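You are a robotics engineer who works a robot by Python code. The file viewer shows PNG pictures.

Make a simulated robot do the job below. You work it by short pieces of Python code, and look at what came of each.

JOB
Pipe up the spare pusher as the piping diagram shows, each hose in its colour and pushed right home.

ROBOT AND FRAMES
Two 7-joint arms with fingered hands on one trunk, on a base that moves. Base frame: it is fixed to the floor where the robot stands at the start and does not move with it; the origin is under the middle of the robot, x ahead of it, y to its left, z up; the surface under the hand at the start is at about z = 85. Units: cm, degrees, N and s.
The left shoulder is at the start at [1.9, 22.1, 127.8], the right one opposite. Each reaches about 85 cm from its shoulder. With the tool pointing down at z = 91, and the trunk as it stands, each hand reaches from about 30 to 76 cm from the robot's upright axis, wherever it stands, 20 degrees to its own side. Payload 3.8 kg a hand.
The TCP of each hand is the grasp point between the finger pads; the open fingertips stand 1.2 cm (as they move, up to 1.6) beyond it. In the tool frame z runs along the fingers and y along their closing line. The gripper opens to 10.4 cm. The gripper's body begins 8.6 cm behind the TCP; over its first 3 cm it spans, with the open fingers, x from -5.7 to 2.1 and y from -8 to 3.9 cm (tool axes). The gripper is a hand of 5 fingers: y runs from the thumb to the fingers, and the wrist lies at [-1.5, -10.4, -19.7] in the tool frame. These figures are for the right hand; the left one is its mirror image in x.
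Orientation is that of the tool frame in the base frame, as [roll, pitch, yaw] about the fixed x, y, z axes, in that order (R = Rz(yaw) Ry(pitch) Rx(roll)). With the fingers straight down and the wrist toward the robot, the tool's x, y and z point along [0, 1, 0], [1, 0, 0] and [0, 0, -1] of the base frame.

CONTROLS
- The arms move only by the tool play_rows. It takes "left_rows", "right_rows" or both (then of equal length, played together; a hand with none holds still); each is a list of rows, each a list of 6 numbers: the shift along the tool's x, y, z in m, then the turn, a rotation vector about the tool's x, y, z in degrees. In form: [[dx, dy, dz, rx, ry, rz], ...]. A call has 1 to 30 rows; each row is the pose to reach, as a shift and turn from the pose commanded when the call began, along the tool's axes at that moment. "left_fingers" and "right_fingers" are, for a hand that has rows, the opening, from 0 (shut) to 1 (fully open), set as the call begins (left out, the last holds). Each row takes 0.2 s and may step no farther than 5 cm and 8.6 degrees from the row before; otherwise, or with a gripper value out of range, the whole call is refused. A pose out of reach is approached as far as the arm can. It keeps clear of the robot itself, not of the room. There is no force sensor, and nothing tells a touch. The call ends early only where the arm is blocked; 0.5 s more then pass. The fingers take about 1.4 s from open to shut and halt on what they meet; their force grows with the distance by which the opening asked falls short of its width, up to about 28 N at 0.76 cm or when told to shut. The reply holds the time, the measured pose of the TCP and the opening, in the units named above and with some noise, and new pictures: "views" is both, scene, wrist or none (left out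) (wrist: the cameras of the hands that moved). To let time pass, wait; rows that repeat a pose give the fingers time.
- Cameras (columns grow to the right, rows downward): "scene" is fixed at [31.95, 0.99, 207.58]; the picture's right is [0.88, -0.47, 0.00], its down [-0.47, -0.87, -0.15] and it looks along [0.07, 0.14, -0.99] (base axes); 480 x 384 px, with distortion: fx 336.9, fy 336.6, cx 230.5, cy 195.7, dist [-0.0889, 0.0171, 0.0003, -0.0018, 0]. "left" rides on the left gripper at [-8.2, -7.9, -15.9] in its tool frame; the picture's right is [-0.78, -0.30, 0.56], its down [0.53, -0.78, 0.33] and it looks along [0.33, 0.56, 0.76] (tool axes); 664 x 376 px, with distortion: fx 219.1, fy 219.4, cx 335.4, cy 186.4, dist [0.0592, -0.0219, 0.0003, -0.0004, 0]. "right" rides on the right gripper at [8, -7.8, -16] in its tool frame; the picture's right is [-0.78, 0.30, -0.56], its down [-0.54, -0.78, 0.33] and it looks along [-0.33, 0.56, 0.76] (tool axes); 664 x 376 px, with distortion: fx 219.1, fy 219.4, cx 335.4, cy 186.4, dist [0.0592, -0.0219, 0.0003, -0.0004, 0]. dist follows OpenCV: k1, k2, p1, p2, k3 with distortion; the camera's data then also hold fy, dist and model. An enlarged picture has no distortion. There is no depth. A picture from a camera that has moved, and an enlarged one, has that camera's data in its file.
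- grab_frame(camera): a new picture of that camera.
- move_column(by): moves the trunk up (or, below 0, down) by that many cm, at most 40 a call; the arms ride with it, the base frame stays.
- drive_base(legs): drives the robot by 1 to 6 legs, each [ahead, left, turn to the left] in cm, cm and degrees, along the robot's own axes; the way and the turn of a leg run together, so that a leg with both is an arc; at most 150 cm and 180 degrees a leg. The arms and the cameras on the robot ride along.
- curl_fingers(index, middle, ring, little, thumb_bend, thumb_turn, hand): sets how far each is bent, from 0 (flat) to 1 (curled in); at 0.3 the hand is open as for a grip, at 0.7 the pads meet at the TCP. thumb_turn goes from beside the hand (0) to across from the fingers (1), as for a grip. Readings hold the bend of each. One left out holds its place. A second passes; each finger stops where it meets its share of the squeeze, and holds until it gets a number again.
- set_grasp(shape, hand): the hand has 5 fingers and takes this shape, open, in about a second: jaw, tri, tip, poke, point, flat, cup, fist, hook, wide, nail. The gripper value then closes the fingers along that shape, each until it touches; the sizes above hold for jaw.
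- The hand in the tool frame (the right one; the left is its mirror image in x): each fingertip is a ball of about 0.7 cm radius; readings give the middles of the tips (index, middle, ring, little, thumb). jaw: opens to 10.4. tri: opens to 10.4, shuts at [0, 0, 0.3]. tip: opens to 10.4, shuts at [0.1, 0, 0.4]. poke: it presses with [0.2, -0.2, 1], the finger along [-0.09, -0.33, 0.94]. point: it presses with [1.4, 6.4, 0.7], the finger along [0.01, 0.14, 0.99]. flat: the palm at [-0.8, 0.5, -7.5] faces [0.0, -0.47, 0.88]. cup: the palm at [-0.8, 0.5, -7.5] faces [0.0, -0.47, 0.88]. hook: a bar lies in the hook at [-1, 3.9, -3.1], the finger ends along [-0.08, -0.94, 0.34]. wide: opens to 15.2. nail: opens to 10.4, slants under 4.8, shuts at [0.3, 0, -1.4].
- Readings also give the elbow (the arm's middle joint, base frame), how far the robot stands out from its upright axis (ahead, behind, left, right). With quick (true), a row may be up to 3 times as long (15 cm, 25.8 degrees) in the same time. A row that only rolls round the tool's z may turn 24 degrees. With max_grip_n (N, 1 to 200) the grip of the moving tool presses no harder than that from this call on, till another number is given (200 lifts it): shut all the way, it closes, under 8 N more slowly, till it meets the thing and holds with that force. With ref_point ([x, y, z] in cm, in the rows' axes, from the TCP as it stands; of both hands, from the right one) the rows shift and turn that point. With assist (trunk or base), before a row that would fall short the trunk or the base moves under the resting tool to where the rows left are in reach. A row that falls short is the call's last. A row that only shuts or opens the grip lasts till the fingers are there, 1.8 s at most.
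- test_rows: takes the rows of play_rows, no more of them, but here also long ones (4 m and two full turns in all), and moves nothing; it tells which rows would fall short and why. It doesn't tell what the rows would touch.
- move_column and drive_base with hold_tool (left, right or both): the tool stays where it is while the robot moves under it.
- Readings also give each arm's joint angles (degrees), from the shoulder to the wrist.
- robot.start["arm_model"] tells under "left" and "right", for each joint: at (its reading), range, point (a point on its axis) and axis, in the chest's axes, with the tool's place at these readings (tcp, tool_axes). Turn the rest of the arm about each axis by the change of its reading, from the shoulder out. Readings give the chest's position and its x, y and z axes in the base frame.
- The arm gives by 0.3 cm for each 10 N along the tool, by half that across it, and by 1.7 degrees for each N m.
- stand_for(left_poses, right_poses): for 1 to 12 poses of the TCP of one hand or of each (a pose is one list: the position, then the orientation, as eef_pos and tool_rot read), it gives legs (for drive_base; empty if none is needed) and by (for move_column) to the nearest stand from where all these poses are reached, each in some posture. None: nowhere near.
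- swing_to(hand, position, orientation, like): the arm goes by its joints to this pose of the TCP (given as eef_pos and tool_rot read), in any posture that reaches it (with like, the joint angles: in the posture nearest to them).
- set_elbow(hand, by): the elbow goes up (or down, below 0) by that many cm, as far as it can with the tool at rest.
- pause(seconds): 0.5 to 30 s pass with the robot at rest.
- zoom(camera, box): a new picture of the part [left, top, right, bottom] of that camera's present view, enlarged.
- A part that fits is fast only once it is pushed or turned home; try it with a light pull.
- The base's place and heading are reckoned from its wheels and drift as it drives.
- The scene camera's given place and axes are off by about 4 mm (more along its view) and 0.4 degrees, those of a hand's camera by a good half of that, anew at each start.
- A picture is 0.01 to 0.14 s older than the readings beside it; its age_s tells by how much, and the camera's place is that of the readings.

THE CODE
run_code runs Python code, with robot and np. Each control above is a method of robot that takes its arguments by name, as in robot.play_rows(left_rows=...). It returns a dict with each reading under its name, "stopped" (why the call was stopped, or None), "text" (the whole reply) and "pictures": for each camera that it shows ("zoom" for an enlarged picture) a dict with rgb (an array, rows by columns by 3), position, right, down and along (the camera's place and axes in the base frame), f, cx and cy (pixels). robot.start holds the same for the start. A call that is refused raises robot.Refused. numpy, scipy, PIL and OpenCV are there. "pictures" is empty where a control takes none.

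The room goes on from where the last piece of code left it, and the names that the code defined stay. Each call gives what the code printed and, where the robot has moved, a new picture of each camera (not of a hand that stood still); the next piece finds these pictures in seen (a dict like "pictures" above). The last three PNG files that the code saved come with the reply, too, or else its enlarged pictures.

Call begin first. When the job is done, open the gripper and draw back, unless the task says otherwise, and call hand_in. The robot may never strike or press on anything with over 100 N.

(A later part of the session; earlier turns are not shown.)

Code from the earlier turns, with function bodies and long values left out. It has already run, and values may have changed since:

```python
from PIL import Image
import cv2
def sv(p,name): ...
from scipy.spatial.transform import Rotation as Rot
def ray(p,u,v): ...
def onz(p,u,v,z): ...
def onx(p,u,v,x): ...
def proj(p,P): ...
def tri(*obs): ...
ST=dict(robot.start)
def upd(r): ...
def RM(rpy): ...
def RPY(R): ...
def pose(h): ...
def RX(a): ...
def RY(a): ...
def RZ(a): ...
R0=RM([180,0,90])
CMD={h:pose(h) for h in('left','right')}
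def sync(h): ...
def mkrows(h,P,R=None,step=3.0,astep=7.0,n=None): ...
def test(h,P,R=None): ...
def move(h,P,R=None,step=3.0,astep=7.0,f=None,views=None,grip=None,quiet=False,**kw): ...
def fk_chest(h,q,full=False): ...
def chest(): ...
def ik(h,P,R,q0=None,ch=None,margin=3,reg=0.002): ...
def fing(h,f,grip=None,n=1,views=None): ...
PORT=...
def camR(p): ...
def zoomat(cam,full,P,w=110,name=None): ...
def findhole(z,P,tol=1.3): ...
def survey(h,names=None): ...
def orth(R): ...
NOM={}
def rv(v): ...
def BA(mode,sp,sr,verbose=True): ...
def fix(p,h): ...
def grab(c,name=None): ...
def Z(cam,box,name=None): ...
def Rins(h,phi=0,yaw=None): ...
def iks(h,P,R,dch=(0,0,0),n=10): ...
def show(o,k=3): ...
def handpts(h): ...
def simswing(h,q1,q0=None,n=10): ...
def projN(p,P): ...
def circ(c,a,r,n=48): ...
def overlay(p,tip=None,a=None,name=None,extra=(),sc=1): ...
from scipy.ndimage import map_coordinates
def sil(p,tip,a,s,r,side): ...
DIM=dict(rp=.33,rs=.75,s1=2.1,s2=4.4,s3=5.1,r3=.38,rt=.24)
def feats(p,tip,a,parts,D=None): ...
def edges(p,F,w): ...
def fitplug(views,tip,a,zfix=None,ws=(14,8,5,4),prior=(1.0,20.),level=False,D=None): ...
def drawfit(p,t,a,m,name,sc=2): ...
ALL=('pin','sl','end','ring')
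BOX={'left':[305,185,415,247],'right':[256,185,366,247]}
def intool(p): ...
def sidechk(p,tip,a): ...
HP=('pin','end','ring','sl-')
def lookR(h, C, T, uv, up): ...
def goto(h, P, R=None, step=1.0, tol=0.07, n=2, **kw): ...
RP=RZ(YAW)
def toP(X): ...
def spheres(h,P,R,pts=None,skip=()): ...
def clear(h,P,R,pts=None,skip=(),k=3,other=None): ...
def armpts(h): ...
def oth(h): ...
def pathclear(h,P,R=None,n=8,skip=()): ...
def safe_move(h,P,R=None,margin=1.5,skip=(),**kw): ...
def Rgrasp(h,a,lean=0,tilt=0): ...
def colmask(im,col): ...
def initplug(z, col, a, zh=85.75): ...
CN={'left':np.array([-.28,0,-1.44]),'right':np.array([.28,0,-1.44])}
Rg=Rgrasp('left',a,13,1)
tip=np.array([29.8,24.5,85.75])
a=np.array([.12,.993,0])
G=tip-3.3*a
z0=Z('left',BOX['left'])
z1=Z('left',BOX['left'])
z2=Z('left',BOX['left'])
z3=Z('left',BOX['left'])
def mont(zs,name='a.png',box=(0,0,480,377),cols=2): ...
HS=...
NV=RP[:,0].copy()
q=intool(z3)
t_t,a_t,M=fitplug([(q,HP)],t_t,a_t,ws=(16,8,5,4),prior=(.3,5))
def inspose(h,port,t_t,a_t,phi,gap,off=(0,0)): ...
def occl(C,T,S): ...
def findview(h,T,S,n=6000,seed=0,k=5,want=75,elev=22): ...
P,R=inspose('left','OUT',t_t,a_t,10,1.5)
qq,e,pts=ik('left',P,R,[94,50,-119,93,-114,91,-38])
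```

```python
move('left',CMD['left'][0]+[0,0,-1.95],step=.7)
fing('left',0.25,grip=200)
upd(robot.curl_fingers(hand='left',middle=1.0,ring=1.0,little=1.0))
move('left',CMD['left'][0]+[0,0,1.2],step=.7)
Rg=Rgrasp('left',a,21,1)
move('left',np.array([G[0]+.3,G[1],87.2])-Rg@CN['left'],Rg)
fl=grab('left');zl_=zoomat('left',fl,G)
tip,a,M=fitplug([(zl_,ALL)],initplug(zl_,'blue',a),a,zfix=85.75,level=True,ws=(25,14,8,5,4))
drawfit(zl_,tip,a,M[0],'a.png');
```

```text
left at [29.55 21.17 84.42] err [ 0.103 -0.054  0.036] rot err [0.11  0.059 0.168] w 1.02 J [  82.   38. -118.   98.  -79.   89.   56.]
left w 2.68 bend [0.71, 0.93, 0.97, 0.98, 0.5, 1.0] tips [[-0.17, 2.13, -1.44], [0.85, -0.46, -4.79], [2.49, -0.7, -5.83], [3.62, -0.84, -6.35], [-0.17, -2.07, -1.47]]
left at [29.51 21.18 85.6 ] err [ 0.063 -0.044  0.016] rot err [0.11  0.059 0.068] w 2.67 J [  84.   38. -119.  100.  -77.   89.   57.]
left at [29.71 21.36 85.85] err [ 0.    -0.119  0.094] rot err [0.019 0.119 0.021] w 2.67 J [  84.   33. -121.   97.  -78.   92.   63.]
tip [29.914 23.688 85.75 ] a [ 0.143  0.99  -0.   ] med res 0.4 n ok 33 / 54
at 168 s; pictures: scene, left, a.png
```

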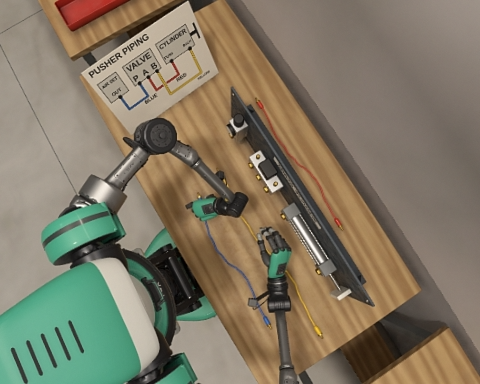

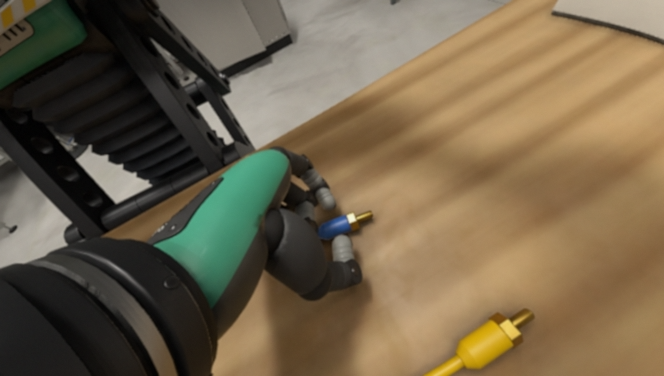

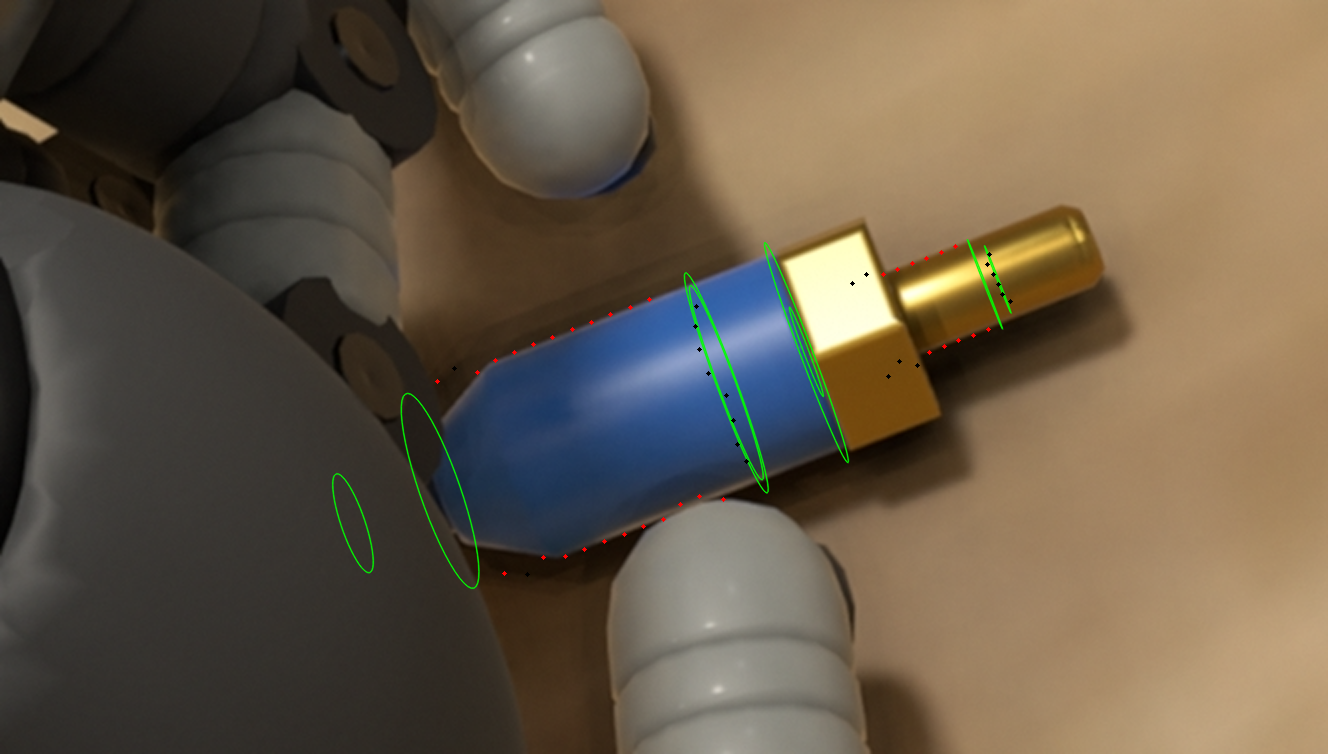

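```python
import io,contextlib
def score(views,t,a,M):
    s=0
    for (p,parts),m in zip(views,M):
        r=((projN(p,feats(p,t,a,parts)[:,0])-m[0])*m[1]).sum(1);s+=(m[2]*np.exp(-.5*(r/1.5)**2)).sum()
    return s
def fitms(views,t0,a0,offs=(-.8,-.4,0,.4,.8),lat=(0,),**kw):
    best=None;a0=np.array(a0,float)/np.linalg.norm(a0);l=np.cross(a0,np.array(t0)-views[0][0]['position']);l/=np.linalg.norm(l)
    for o in offs:
        for d in lat:
            with contextlib.redirect_stdout(io.StringIO()): t,a,M=fitplug(views,np.array(t0)+o*a0+d*l,a0,**kw)
            s=score(views,t,a,M)
            if best is None or s>best[0]: best=(s,t,a,M)
    print('fit tip',best[1],'a',best[2],'score %.0f of %d'%(best[0],sum(len(m[0]) for m in best[3])));return best[1:]
tip,a,M=fitms([(zl_,ALL)],tip+.5*a,a,zfix=85.75,level=True,ws=(16,8,5,4))
drawfit(zl_,tip,a,M[0],'a.png')
G=tip-3.35*a;Rg=Rgrasp('left',a,21,1)
goto('left',np.array([G[0],G[1],86.6])-Rg@CN['left'],Rg)
move('left',CMD['left'][0]+[0,0,-.83],step=.45)
z0=Z('left',BOX['left'])
fing('left',0.0,grip=8,n=4)
z1=Z('left',BOX['left'])
move('left',CMD['left'][0]+[0,0,3],step=0.8);print(ST['left_fingertips'],ST['left_gripper_width'])
z2=Z('left',BOX['left'])
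mont([z0,z1,z2],'b.png',cols=3)
```

```text
fit tip [30.006 24.38  85.752] a [0.141 0.99  0.   ] score 35 of 54
left at [29.51 21.54 85.13] err [-0.034  0.221 -0.026] cmd off [ 0.012  0.062 -0.034]
left at [29.54 21.43 84.46] err [-0.016  0.048  0.169] rot err [0.106 0.011 0.115] w 2.64 J [  83.   32. -121.   96.  -80.   91.   62.]
left w 1.12 bend [0.74, 0.98, 0.99, 1.0, 0.5, 1.0] tips [[-0.38, 1.24, -1.35], [0.89, -0.33, -5.49], [2.48, -0.63, -6.19], [3.6, -0.6, -6.72], [-0.26, -1.42, -1.61]]
left at [29.56 21.61 87.26] err [ 0.004  0.228 -0.031] rot err [0.007 0.026 0.115] w 1.12 J [  86.   34. -120.  100.  -78.   94.   63.]
[[-0.43, 1.2, -1.37], [0.89, -0.33, -5.49], [2.48, -0.63, -6.19], [3.63, -0.71, -6.86], [-0.26, -1.42, -1.61]] 1.12
at 174 s; pictures: scene, left, a.png, b.png
```

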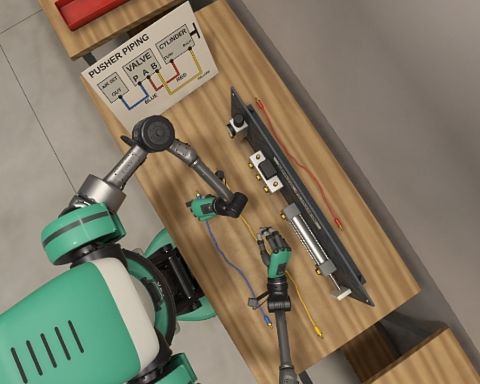

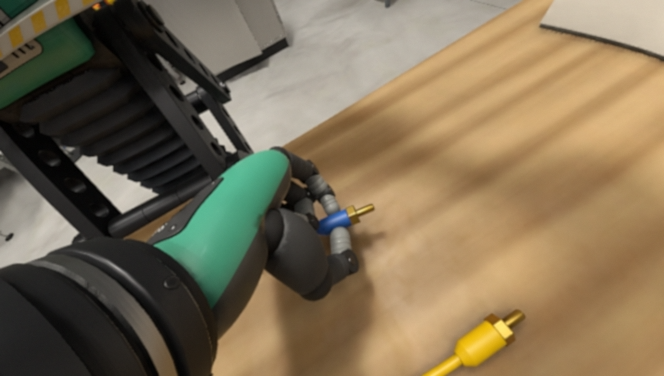

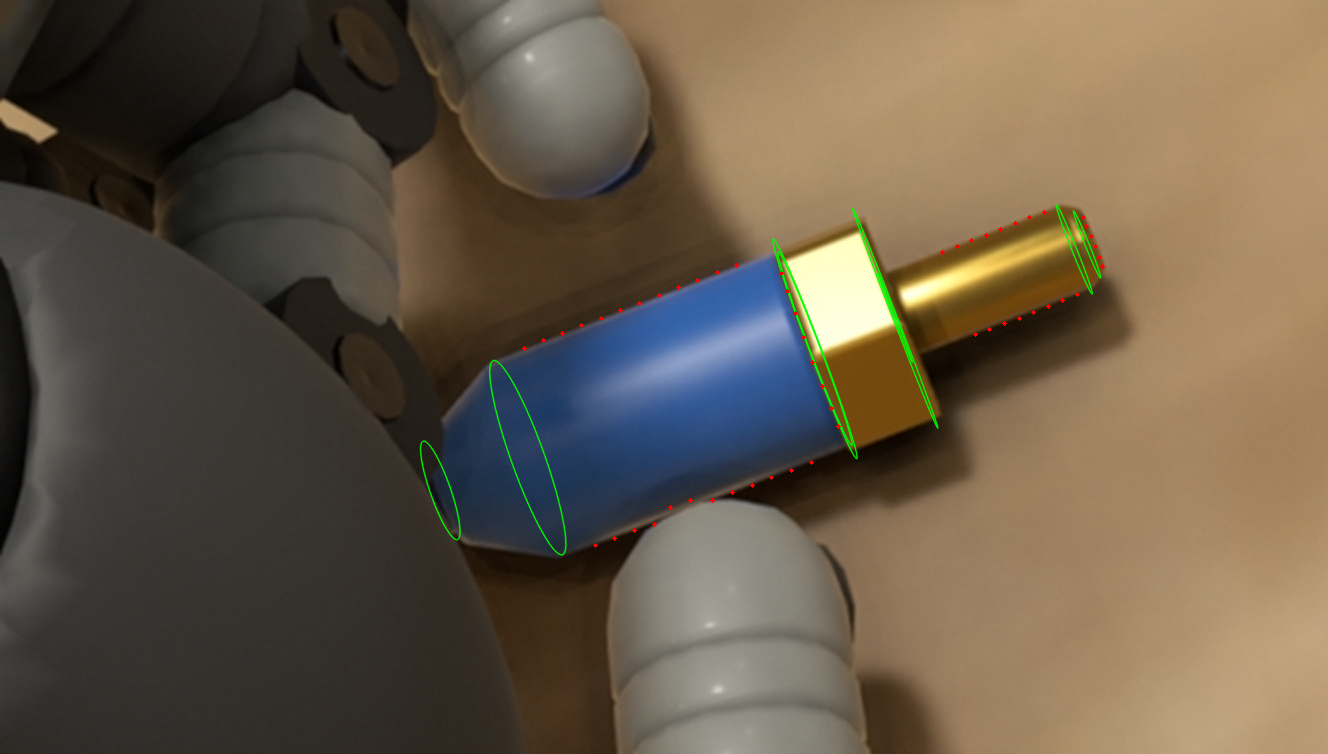

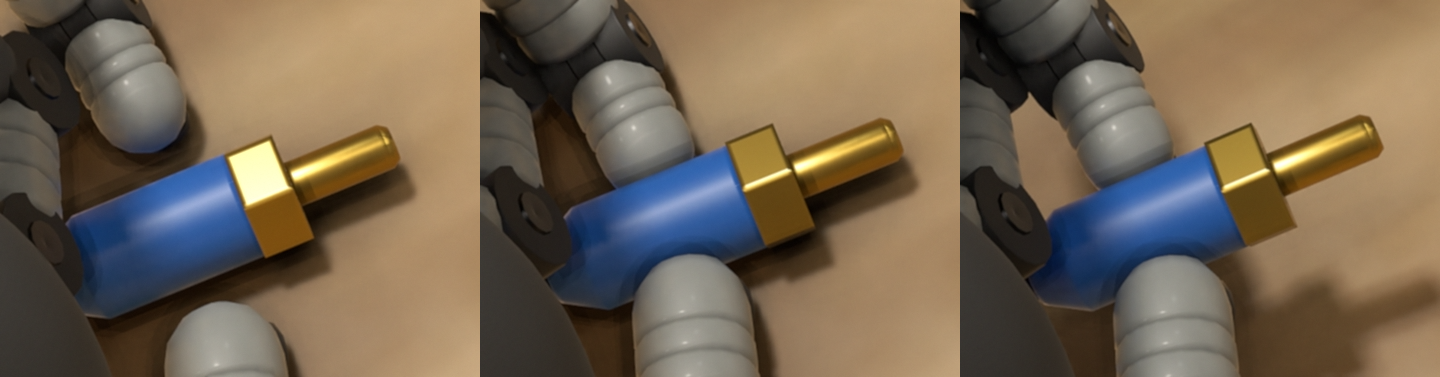

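```python
a_t=Rg.T@a;t_t=CN['left']+3.2*a_t+[0,-.05,0]
t_t,a_t,M=fitms([(intool(z2),HP)],t_t,a_t,offs=(-.2,.2),ws=(16,8,5,4),prior=(.3,4))
P,R=inspose('left','OUT',t_t,a_t,12,-1.5);print(clear('left',P,R,k=4))
P,R=inspose('left','OUT',t_t,a_t,12,3)
ok=safe_move('left',[34,28,93],RZ(-40)@Rg,margin=0.5,astep=8,skip=('idx','th'))
ok=ok and safe_move('left',P,R,astep=8)
def look2(h,port,tip=None):
    o='left' if h=='right' else 'right'
    T=PORT[port] if tip is None else (PORT[port]+tip)/2-1.0*NV
    z1=zoomat(h,grab(h),T,w=150);z2=zoomat(o,grab(o),T,w=110);return z1,z2
p,R_=pose('left');tw=p+R_@t_t;aw=R_@a_t
z1,z2=look2('left','OUT',tw)
overlay(z1,tw,aw,'a.png',extra=[circ(PORT['OUT'],NV,.4)],sc=2);overlay(z2,tw,aw,'b.png',extra=[circ(PORT['OUT'],NV,.4)],sc=2);
```

```text
fit tip [-3.415  0.024 -0.012] a [-0.981 -0.087  0.17 ] score 28 of 42
[(0.7, 'cam', 'panel'), (1.0, 'th', 'fOUT'), (1.2, 'thB', 'gauge'), (2.0, 'thI', 'airset')]
left at [34.05 27.89 92.92] err [ 0.05 -0.11 -0.08] rot err [ 0.089 -0.06  -0.185] w 1.12 J [ 100.   42. -128.  117.  -99.  101.   34.]
left at [43.11 34.88 91.93] err [-0.135  0.031  0.006] rot err [-0.145 -0.012  0.293] w 1.0 J [  99.   64. -122.  110. -116.   82.  -25.]
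at 177 s; pictures: scene, left, a.png, b.png
```

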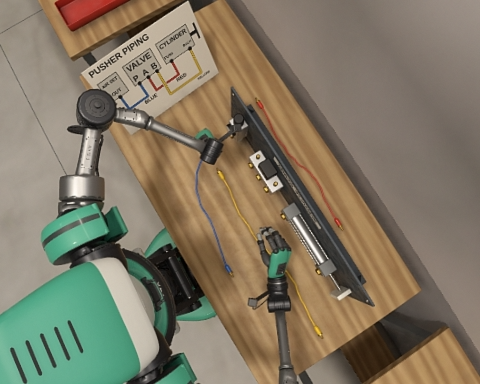

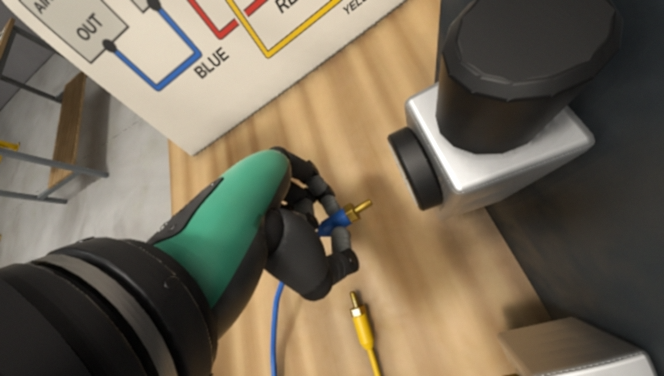

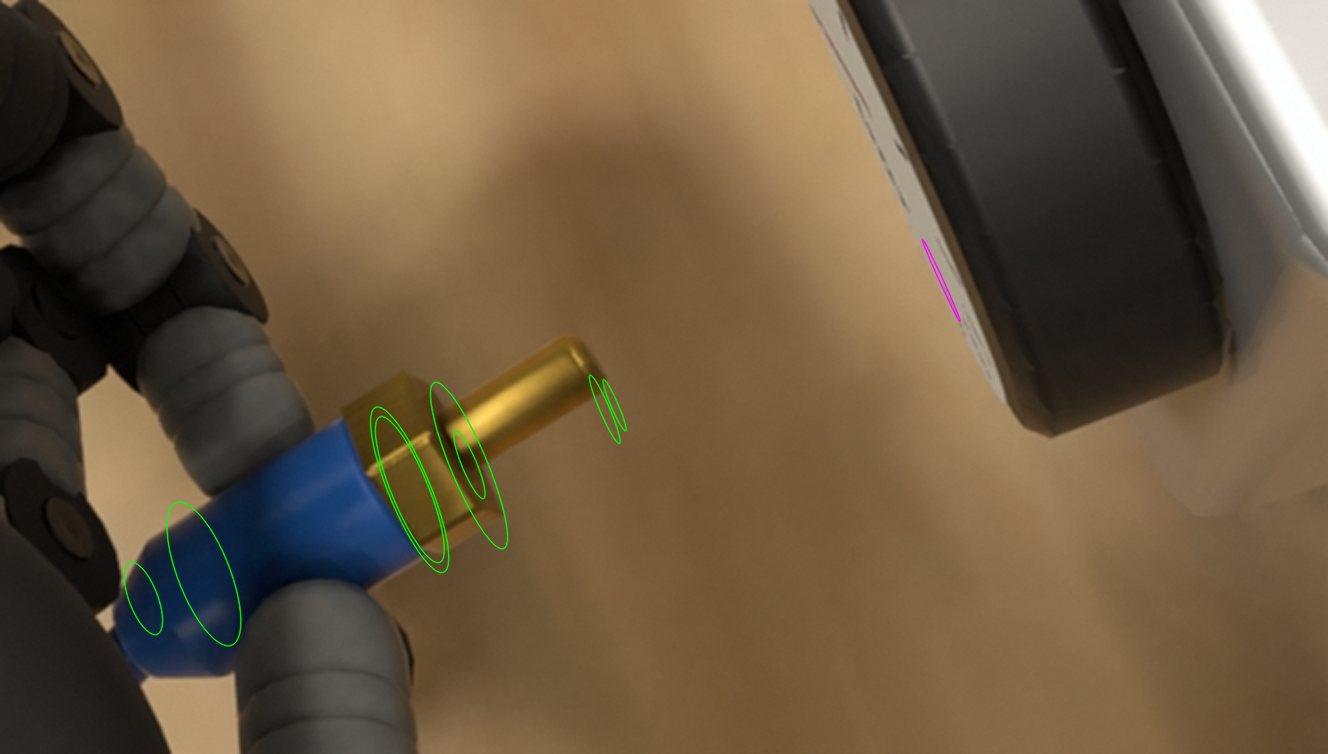

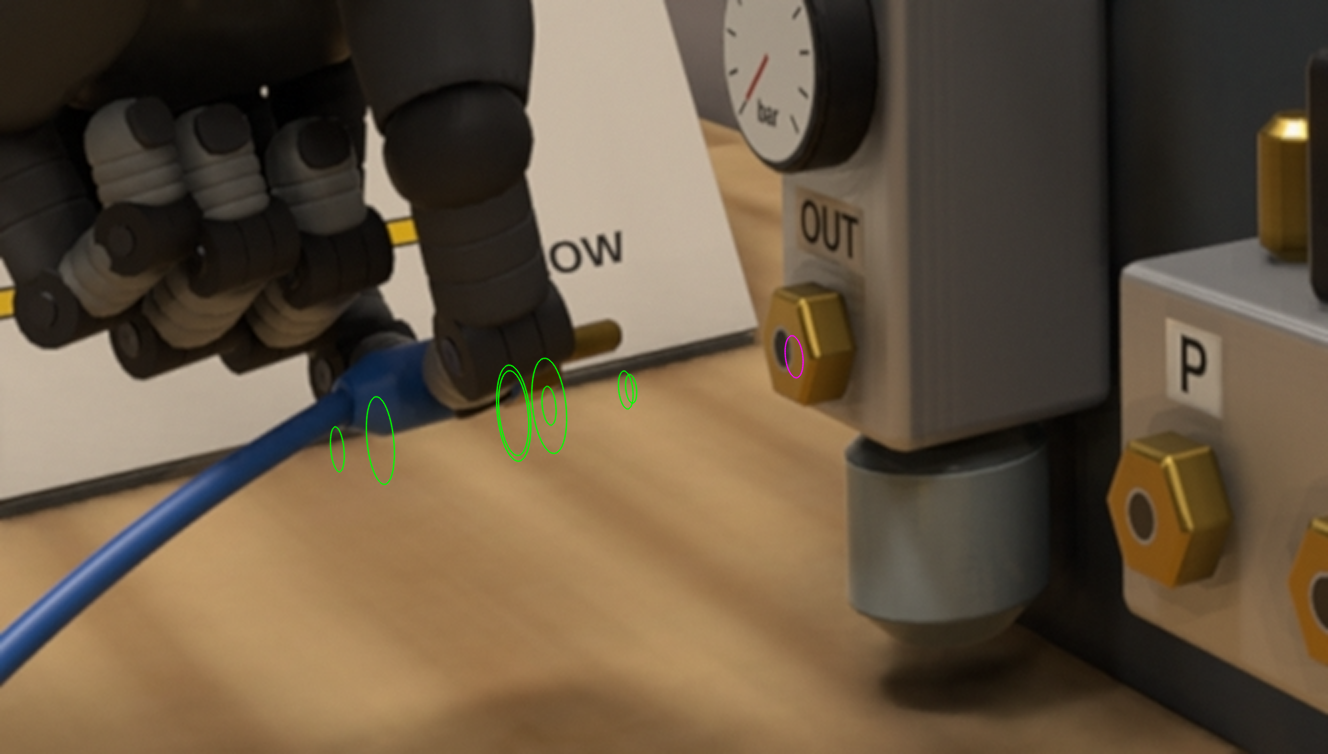

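```python
def tie(z,port,uv=None):
    if uv is None:
        b=findhole(z,PORT[port])
        if b is None: print('hole not found');return z
        uv=b[0]
    d=np.array(uv)-proj(z,PORT[port]);q=dict(z);q['cx']+=d[0];q['cy']+=d[1];print('tie',d);return q
z2t=tie(z2,'OUT',(390.3,173.8))
T=tri((z1,295,178),(z2t,309,166.5));E=tri((z1,65,324),(z2t,173,201));print(T,E,np.linalg.norm(T[0]-E[0]))
aw=(T[0]-E[0])/np.linalg.norm(T[0]-E[0])
tw,aw,M=fitplug([(z1,HP),(z2t,('pin','end'))],T[0],aw,ws=(6,4,3),prior=(.3,5))
def report(h,z1,tw,aw,port):
    t,R=z1['tool'];tt=R.T@(tw-t);at=R.T@aw;d=(tw-PORT[port])@RP;ap=aw@RP
    print('rel port (u,v,z)',d,'yaw %.1f pitch %.1f'%(np.degrees(np.arctan2(ap[1],ap[0])),np.degrees(np.arcsin(ap[2]))),'| in tool tip',tt,'a',at,'lean %.1f'%np.degrees(np.arcsin(at[2])),'pinch off',(tt-at*((tt-CN[h])@at))-CN[h],'s %.2f'%((tt-CN[h])@at))
    return tt,at
t_t,a_t=report('left',z1,tw,aw,'OUT')
drawfit(z1,tw,aw,M[0],'a.png');drawfit(z2t,tw,aw,M[1],'b.png');print(ST['left_fingertips'])
```

```text
tie [-6.233 -4.054]
(array([46.501, 35.84 , 93.245]), array([0.036, 0.036])) (array([41.5  , 34.59 , 93.244]), array([0.067, 0.067])) 5.155116220197393
tip [46.422 35.905 93.186] a [0.971 0.234 0.051] med res 0.2 n ok 48 / 64
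rel port (u,v,z) [-3.112  0.423  0.743] yaw 10.0 pitch 2.9 | in tool tip [-3.626  0.231 -0.805] a [-0.994  0.068  0.085] lean 4.9 pinch off [ 0.03  -0.     0.344] s 3.40
[[-0.29, 1.2, -1.3], [0.88, -0.27, -5.78], [2.52, -0.37, -6.45], [3.69, -0.58, -6.9], [-0.42, -1.29, -1.55]]
at 177 s; pictures: a.png, b.png
```

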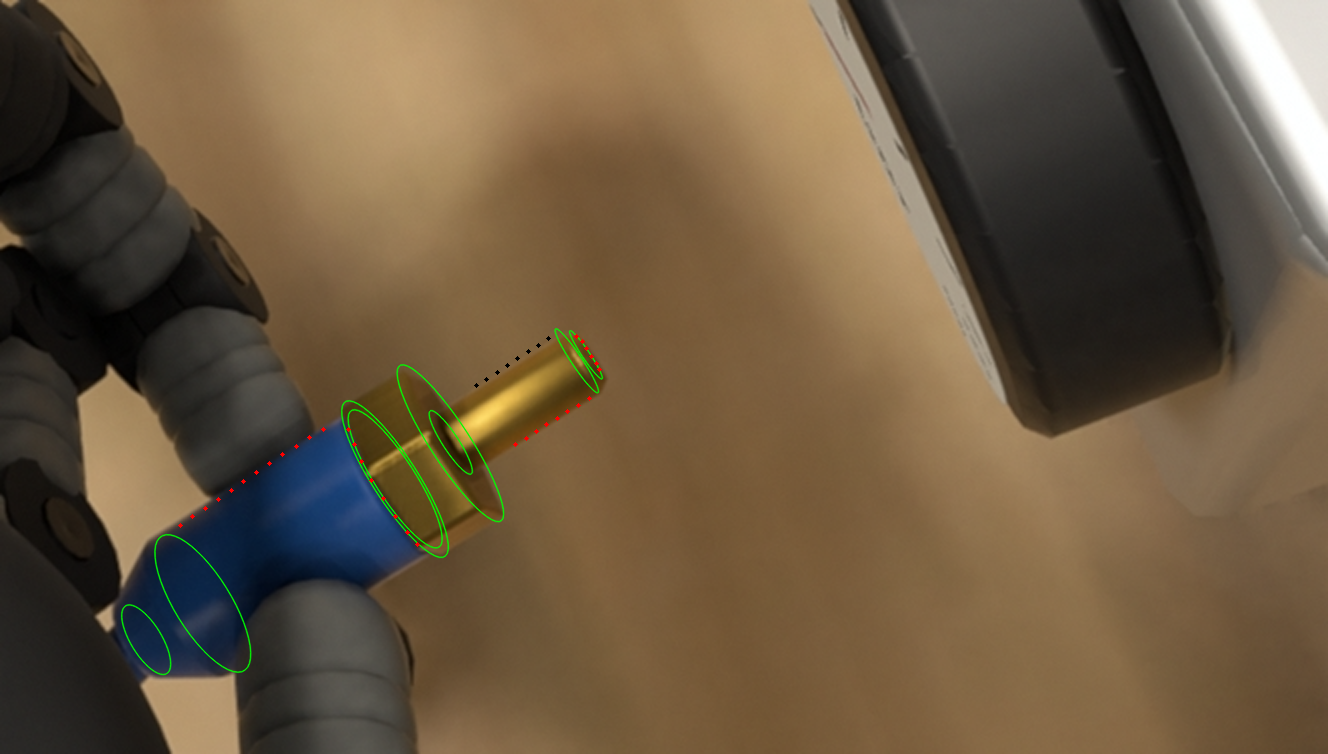

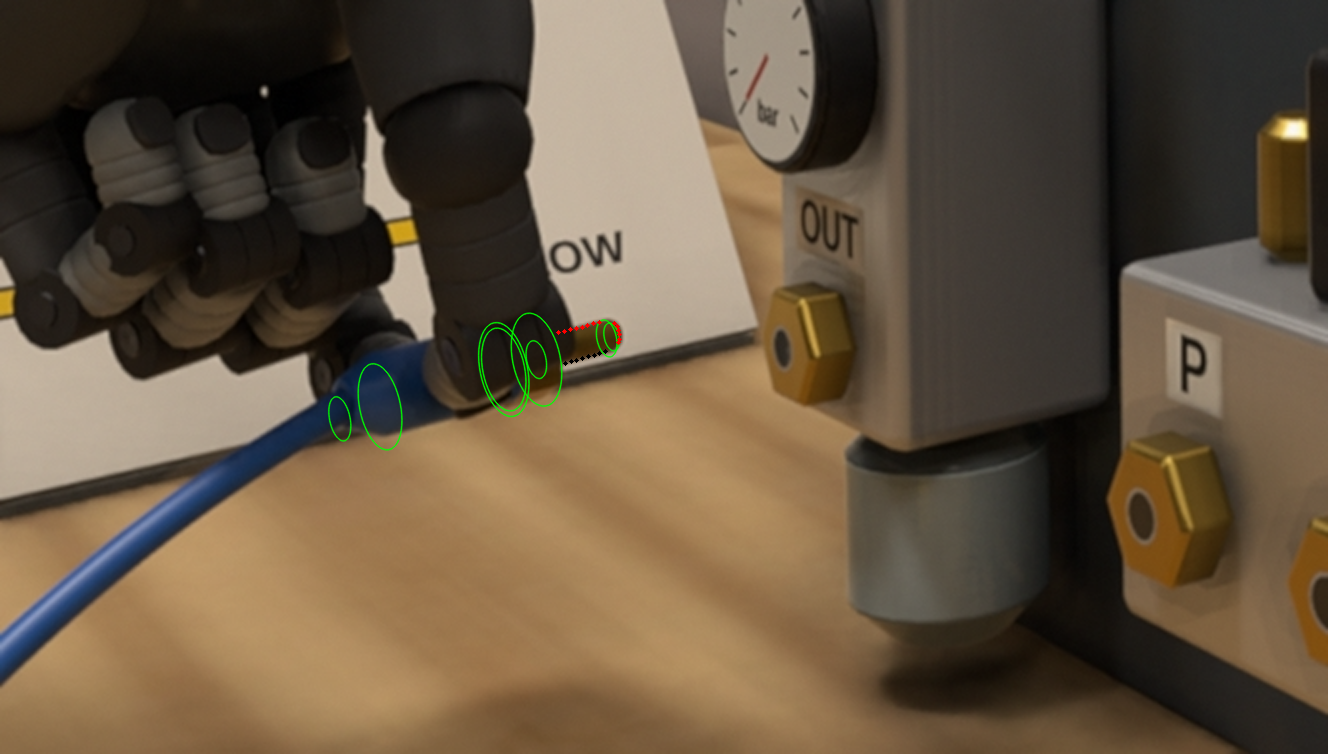

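```python
p,R=z1['tool'];cc=p+R@np.array([-8.6,-8.5,-16.9]);print(toP(cc),toP(z1['position']))
fr=grab('right','b.png');zc=zoomat('right',fr,cc,w=110)
def sph(p,c,r):
    v=c-p['position'];v/=np.linalg.norm(v);return circ(c,v,r)
edge=np.array([PORT['A']*[1,1,0]+RP@[6.3,v,109.1] for v in np.linspace(27,-20,30)])
overlay(zc,name='a.png',extra=[sph(zc,cc,2.2),sph(zc,z1['position'],.2),edge],sc=2);
zc2=zoomat('scene',grab('scene'),cc,w=80);overlay(zc2,name='c.png',extra=[sph(zc2,cc,2.2),edge],sc=2);
```

```text
[ -0.205  13.589 111.295] [ -0.769  14.025 110.501]
at 177 s; pictures: b.png, a.png, c.png
```

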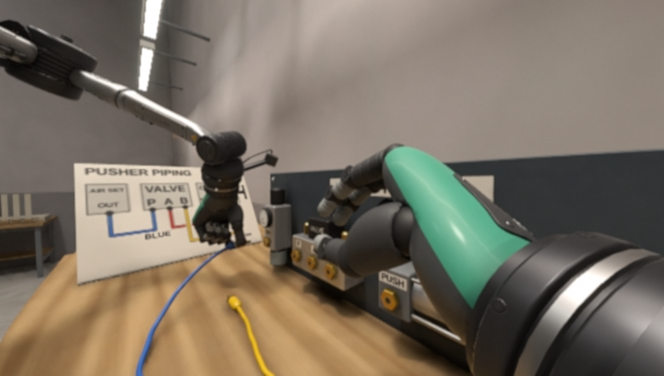

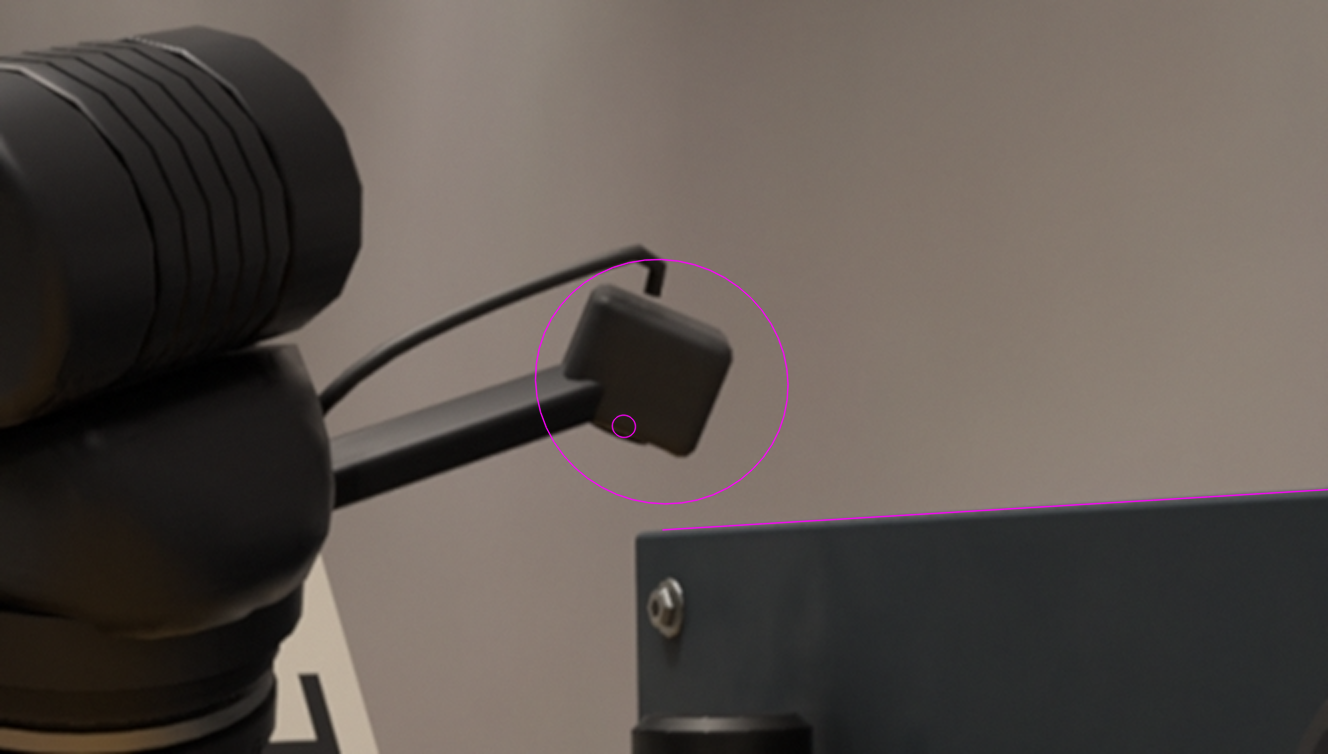

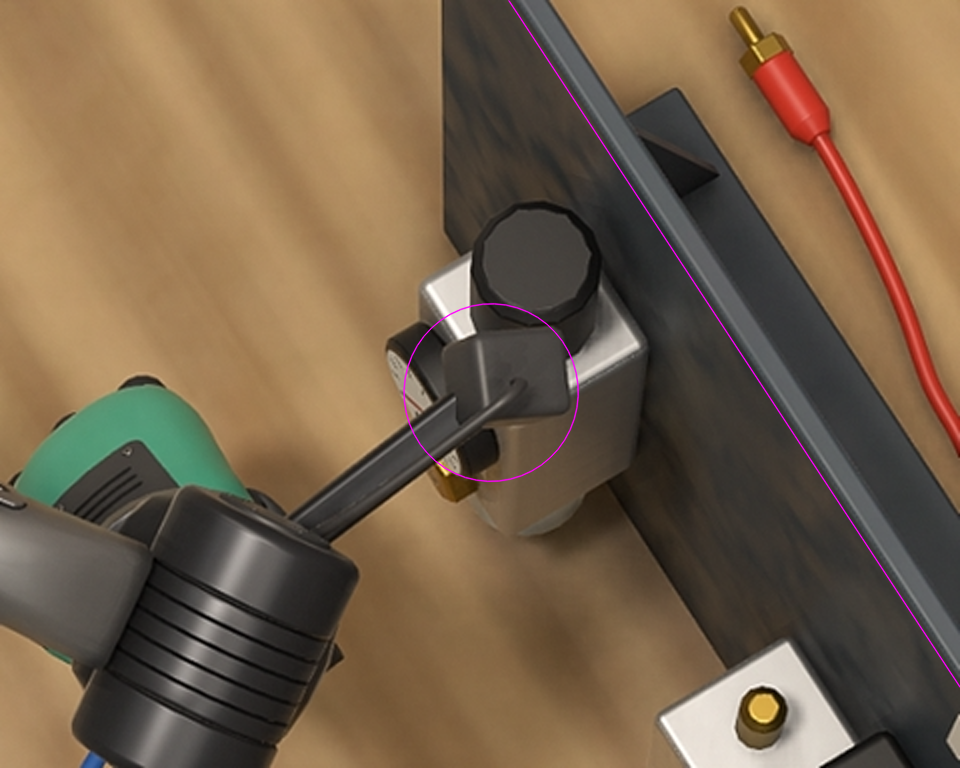

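```python
HS[-1]=(8.6,-8.5,-16.9,1.8)
def feats(p,tip,a,parts,D=None):
    D=D or DIM;F=[]
    if not isinstance(parts,dict): parts={k:None for k in parts}
    def rad(s): return D['rs'] if s<=D['s2'] else D['rs']+(D['r3']-D['rs'])*(s-D['s2'])/(D['s3']-D['s2'])
    for side,nm in((1,'+'),(-1,'-')):
        for k in('pin'+nm,'pin'):
            if k in parts:
                for s in np.linspace(*(parts[k] or(.2,1.0)),8): F.append((sil(p,tip,a,s,D['rp'],side),sil(p,tip,a,s+.05,D['rp'],side)))
        for k in('sl'+nm,'sl'):
            if k in parts:
                for s in np.linspace(*(parts[k] or(2.45,4.15)),10): F.append((sil(p,tip,a,s,rad(s),side),sil(p,tip,a,s+.03,rad(s+.03),side)))
    v=p['position']-tip;e1=v-(v@a)*a;e1/=np.linalg.norm(e1);e2=np.cross(a,e1);front=(v@a)>0
    def arc(s,r,ts,sg):
        for t in np.radians(ts):
            F.append(tuple(tip-a*s+r*(sg*np.cos(tt)*e1+np.sin(tt)*e2) for tt in(t,t+.05)))
    if 'end' in parts: arc(0,D['rt'],np.linspace(-45,45,6),-1 if front else 1)
    if 'ring' in parts: arc(D['s1'],D['rs']+(.03 if front else 0),np.linspace(-50,50,8),1)
    return np.array(F)
def edges(p,F,w):
    if 'feat' not in p or p['feat'] is None:
        im=cv2.GaussianBlur(p['rgb'].astype(np.float32),(0,0),0.8)
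        s=im.sum(2,keepdims=True)+30;p['feat']=np.concatenate([im/s*500,np.log(s)*45],2)
    im=p['feat'];u=projN(p,F[:,0]);t=projN(p,F[:,1])-u;t/=np.linalg.norm(t,axis=1,keepdims=True);n=np.c_[-t[:,1],t[:,0]]
    o=np.arange(-w-1,w+1.01,.25);k=np.arange(-2,3)
    q=u[:,None,None]+o[None,:,None,None]*n[:,None,None]+k[None,None,:,None]*t[:,None,None]
    pr=np.stack([map_coordinates(im[...,c],[q[...,1],q[...,0]],order=1,mode='nearest').mean(2) for c in range(4)],2)
    g=np.linalg.norm(pr[:,6:]-pr[:,:-6],axis=2)*np.exp(-.5*(o[3:-3]/w/1.3)**2);j=g.argmax(1);gm=g.max(1)
    return u+o[3+j][:,None]*n,n,(gm>2.5)&(j>0)&(j<g.shape[1]-1)
OP={'pin':(.2,.7),'end':None,'sl':(3.85,4.35)}
tw,aw,M=fitplug([(z1,HP),(z2t,OP)],T[0],(T[0]-E[0]),ws=(6,5,4,3),prior=(.3,5))
t_t,a_t=report('left',z1,tw,aw,'OUT')
def crop(im,p,P,sc,w=330,h=220):
    u,v=(proj(p,P)*sc).astype(int);u=np.clip(u,w,im.shape[1]-w);v=np.clip(v,h,im.shape[0]-h);return im[v-h:v+h,u-w:u+w]
def showfit(z1,z2,tw,aw,M,name='a.png'):
    c=tw-1.8*aw
    a_=crop(drawfit(z1,tw,aw,M[0] if M else None,None,2),z1,c,2);b_=crop(drawfit(z2,tw,aw,M[1] if M else None,None,2),z2,c,2)
    r1=crop(overlay(z1,sc=2),z1,c,2);r2=crop(overlay(z2,sc=2),z2,c,2)
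    Image.fromarray(np.vstack([np.hstack([a_,b_]),np.hstack([r1,r2])])).save(name)
showfit(z1,z2t,tw,aw,M,'a.png')
def correct(h,tw,aw,port,gap,off=(0,0),rot=1.0,step=1.5,astep=6,z=None):
    # rigid correction of the commanded pose so the plug's tip comes to the wished place
    ax=np.cross(aw,NV);ang=np.arcsin(np.clip(np.linalg.norm(ax),0,1));dR=Rot.from_rotvec(ax/max(np.linalg.norm(ax),1e-9)*ang*rot).as_matrix()
    goal=PORT[port]-gap*NV+RP@[0,off[0],off[1]];p,R=CMD[h]
    return goal+dR@(p-tw),dR@R
P,R=correct('left',tw,aw,'OUT',0.7,(0,-.1));print(P,clear('left',P,R,k=3),clear('left',P+2.2*NV,R,k=3))
```

```text
tip [46.432 35.894 93.238] a [0.969 0.248 0.004] med res 0.62 n ok 74 / 82
rel port (u,v,z) [-3.103  0.412  0.796] yaw 10.8 pitch 0.2 | in tool tip [-3.642  0.209 -0.853] a [-0.987  0.092  0.128] lean 7.4 pinch off [ 0.01  -0.106  0.15 ] s 3.41
[45.524 35.204 91.041] [(2.8, 'idxM', 'gauge'), (3.0, 'idxD', 'fOUT'), (3.2, 'cam', 'panel')] [(0.9, 'idx', 'fOUT'), (1.1, 'idxM', 'gauge'), (1.2, 'cam', 'panel')]
at 177 s; pictures: a.png
```

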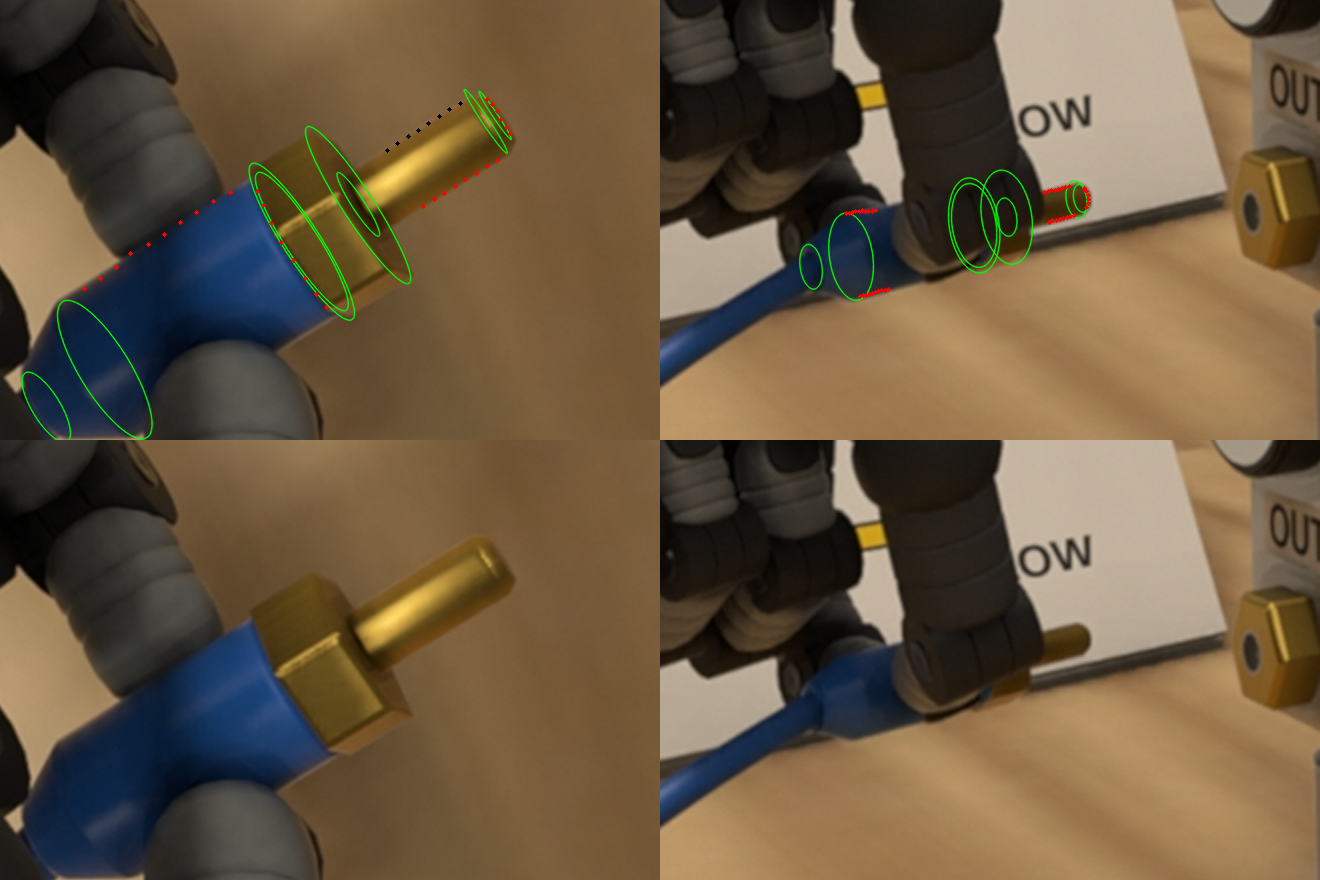

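```python
move('left',P,R,step=1.2,astep=5)
def measure(h,port,t_t,a_t,OP=OP,HPp=None,dotie=True,name='a.png',lat=(0,),ws=(12,8,5,4,3)):
    global z1,z2,z2t
    p,R_=pose(h);tw=p+R_@t_t;aw=R_@a_t
    z1,z2=look2(h,port,tw);p,R_=z1['tool'];tw=p+R_@t_t;aw=R_@a_t
    z2t=tie(z2,port) if dotie is True else (z2 if dotie is False else tie(z2,port,np.array(dotie)+proj(z2,PORT[port])))
    tw,aw,M=fitms([(z1,HPp or(HP if h=='left' else('pin','end','ring','sl+'))),(z2t,OP)],tw,aw,offs=(0,),lat=lat,ws=ws,prior=(.3,5))
    tt,at=report(h,z1,tw,aw,port);showfit(z1,z2t,tw,aw,M,name);print(ST[h+'_fingertips'][0],ST[h+'_fingertips'][4],ST[h+'_gripper_width'])
    return tw,aw,tt,at
tw,aw,t_t,a_t=measure('left','OUT',t_t,a_t,lat=(-.15,0,.15))
```

```text
left at [45.36 35.27 91.02] err [-0.164  0.066 -0.021] rot err [-0.052  0.093 -0.069] w 0.96 J [  98.   63. -123.  106. -119.   76.  -37.]
hole not found
fit tip [48.883 35.606 92.589] a [0.997 0.079 0.002] score 58 of 82
rel port (u,v,z) [-0.674 -0.027  0.147] yaw 1.0 pitch 0.1 | in tool tip [-3.699  0.115 -1.155] a [-0.987  0.113  0.118] lean 6.8 pinch off [-0.045 -0.271 -0.119] s 3.42
[-0.41, 1.2, -1.37] [-0.37, -1.35, -1.67] 0.96
at 178 s; pictures: scene, left, a.png
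```

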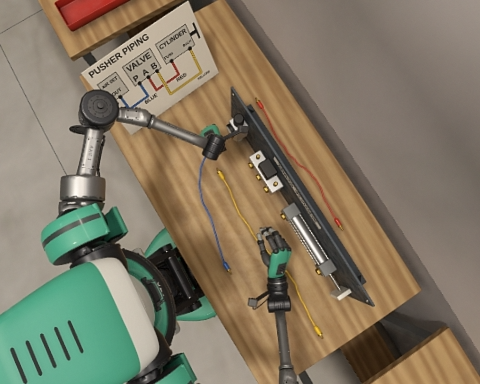

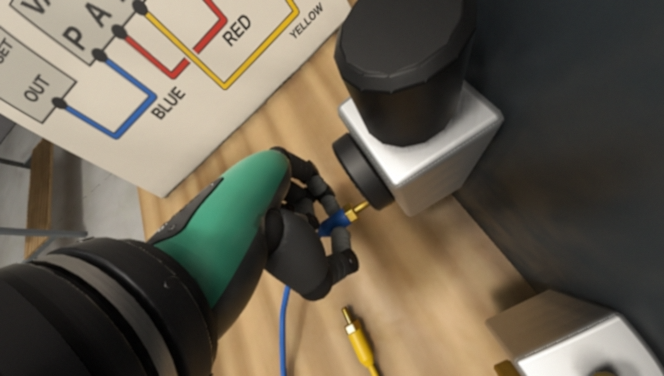

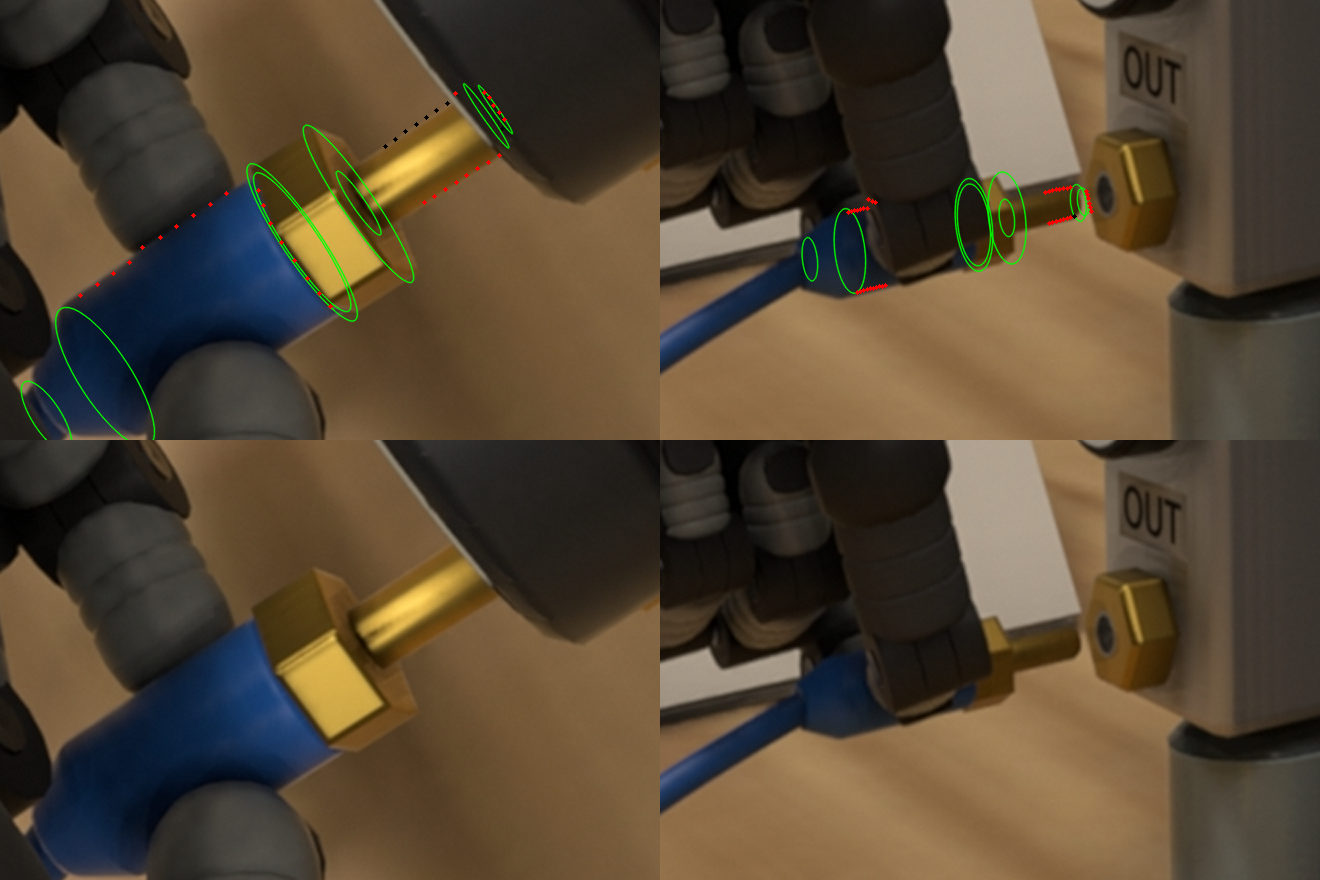

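```python
def findhole2(z,P,tol=0.7):
    im=cv2.GaussianBlur(z['rgb'].astype(np.float32),(0,0),0.7);S=(im[...,0]-im[...,2])/(im[...,0]+im[...,2]+10)
    u0=proj(z,P);sc=z['f']/((np.array(P)-z['position'])@z['along'])
    I=np.vstack([projN(z,circ(P,NV,r,24)) for r in(.15,.3,.4)])-u0;O=np.vstack([projN(z,circ(P,NV,r,32)) for r in(.56,.68)])-u0
    c=u0.copy()
    for w,st in((tol*sc,1.),(1.5,.1)):
        g=np.arange(-w,w+1e-6,st);C=c+np.stack(np.meshgrid(g,g),-1).reshape(-1,2)
        f=lambda X:map_coordinates(S,[C[:,None,1]+X[None,:,1],C[:,None,0]+X[None,:,0]],order=1,mode='nearest').mean(1)
        s=f(O)-f(I);c=C[s.argmax()]
    return c,s.max()
def tie(z,port,uv=None):
    s=None
    if uv is None: uv,s=findhole2(z,PORT[port])
    d=np.array(uv)-proj(z,PORT[port]);q=dict(z)
    if s is not None and s<0.2: print('hole not found',s);return z
    q['cx']+=d[0];q['cy']+=d[1];q['tie']=d;print('tie',port,d,s);return q
z2t=tie(z2,'OUT')
OP2={'pin':(.15,.9),'end':None,'sl':(4.05,4.35)}
tw,aw,M=fitms([(z1,('pin','ring','sl-')),(z2t,OP2)],tw+[-.15,0,-.15],aw,offs=(0,),lat=(-.15,0,.15),ws=(8,5,4,3),prior=(.3,5))
t_t,a_t=report('left',z1,tw,aw,'OUT');showfit(z1,z2t,tw,aw,M)
```

```text
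tie OUT [-5.44 -3.94] 0.27232495
fit tip [48.887 35.618 92.538] a [0.997 0.063 0.046] score 61 of 76
rel port (u,v,z) [-0.669 -0.016  0.095] yaw 0.1 pitch 2.6 | in tool tip [-3.696  0.137 -1.107] a [-0.993  0.088  0.079] lean 4.5 pinch off [-0.01  -0.165  0.063] s 3.43
at 178 s; pictures: a.png
```

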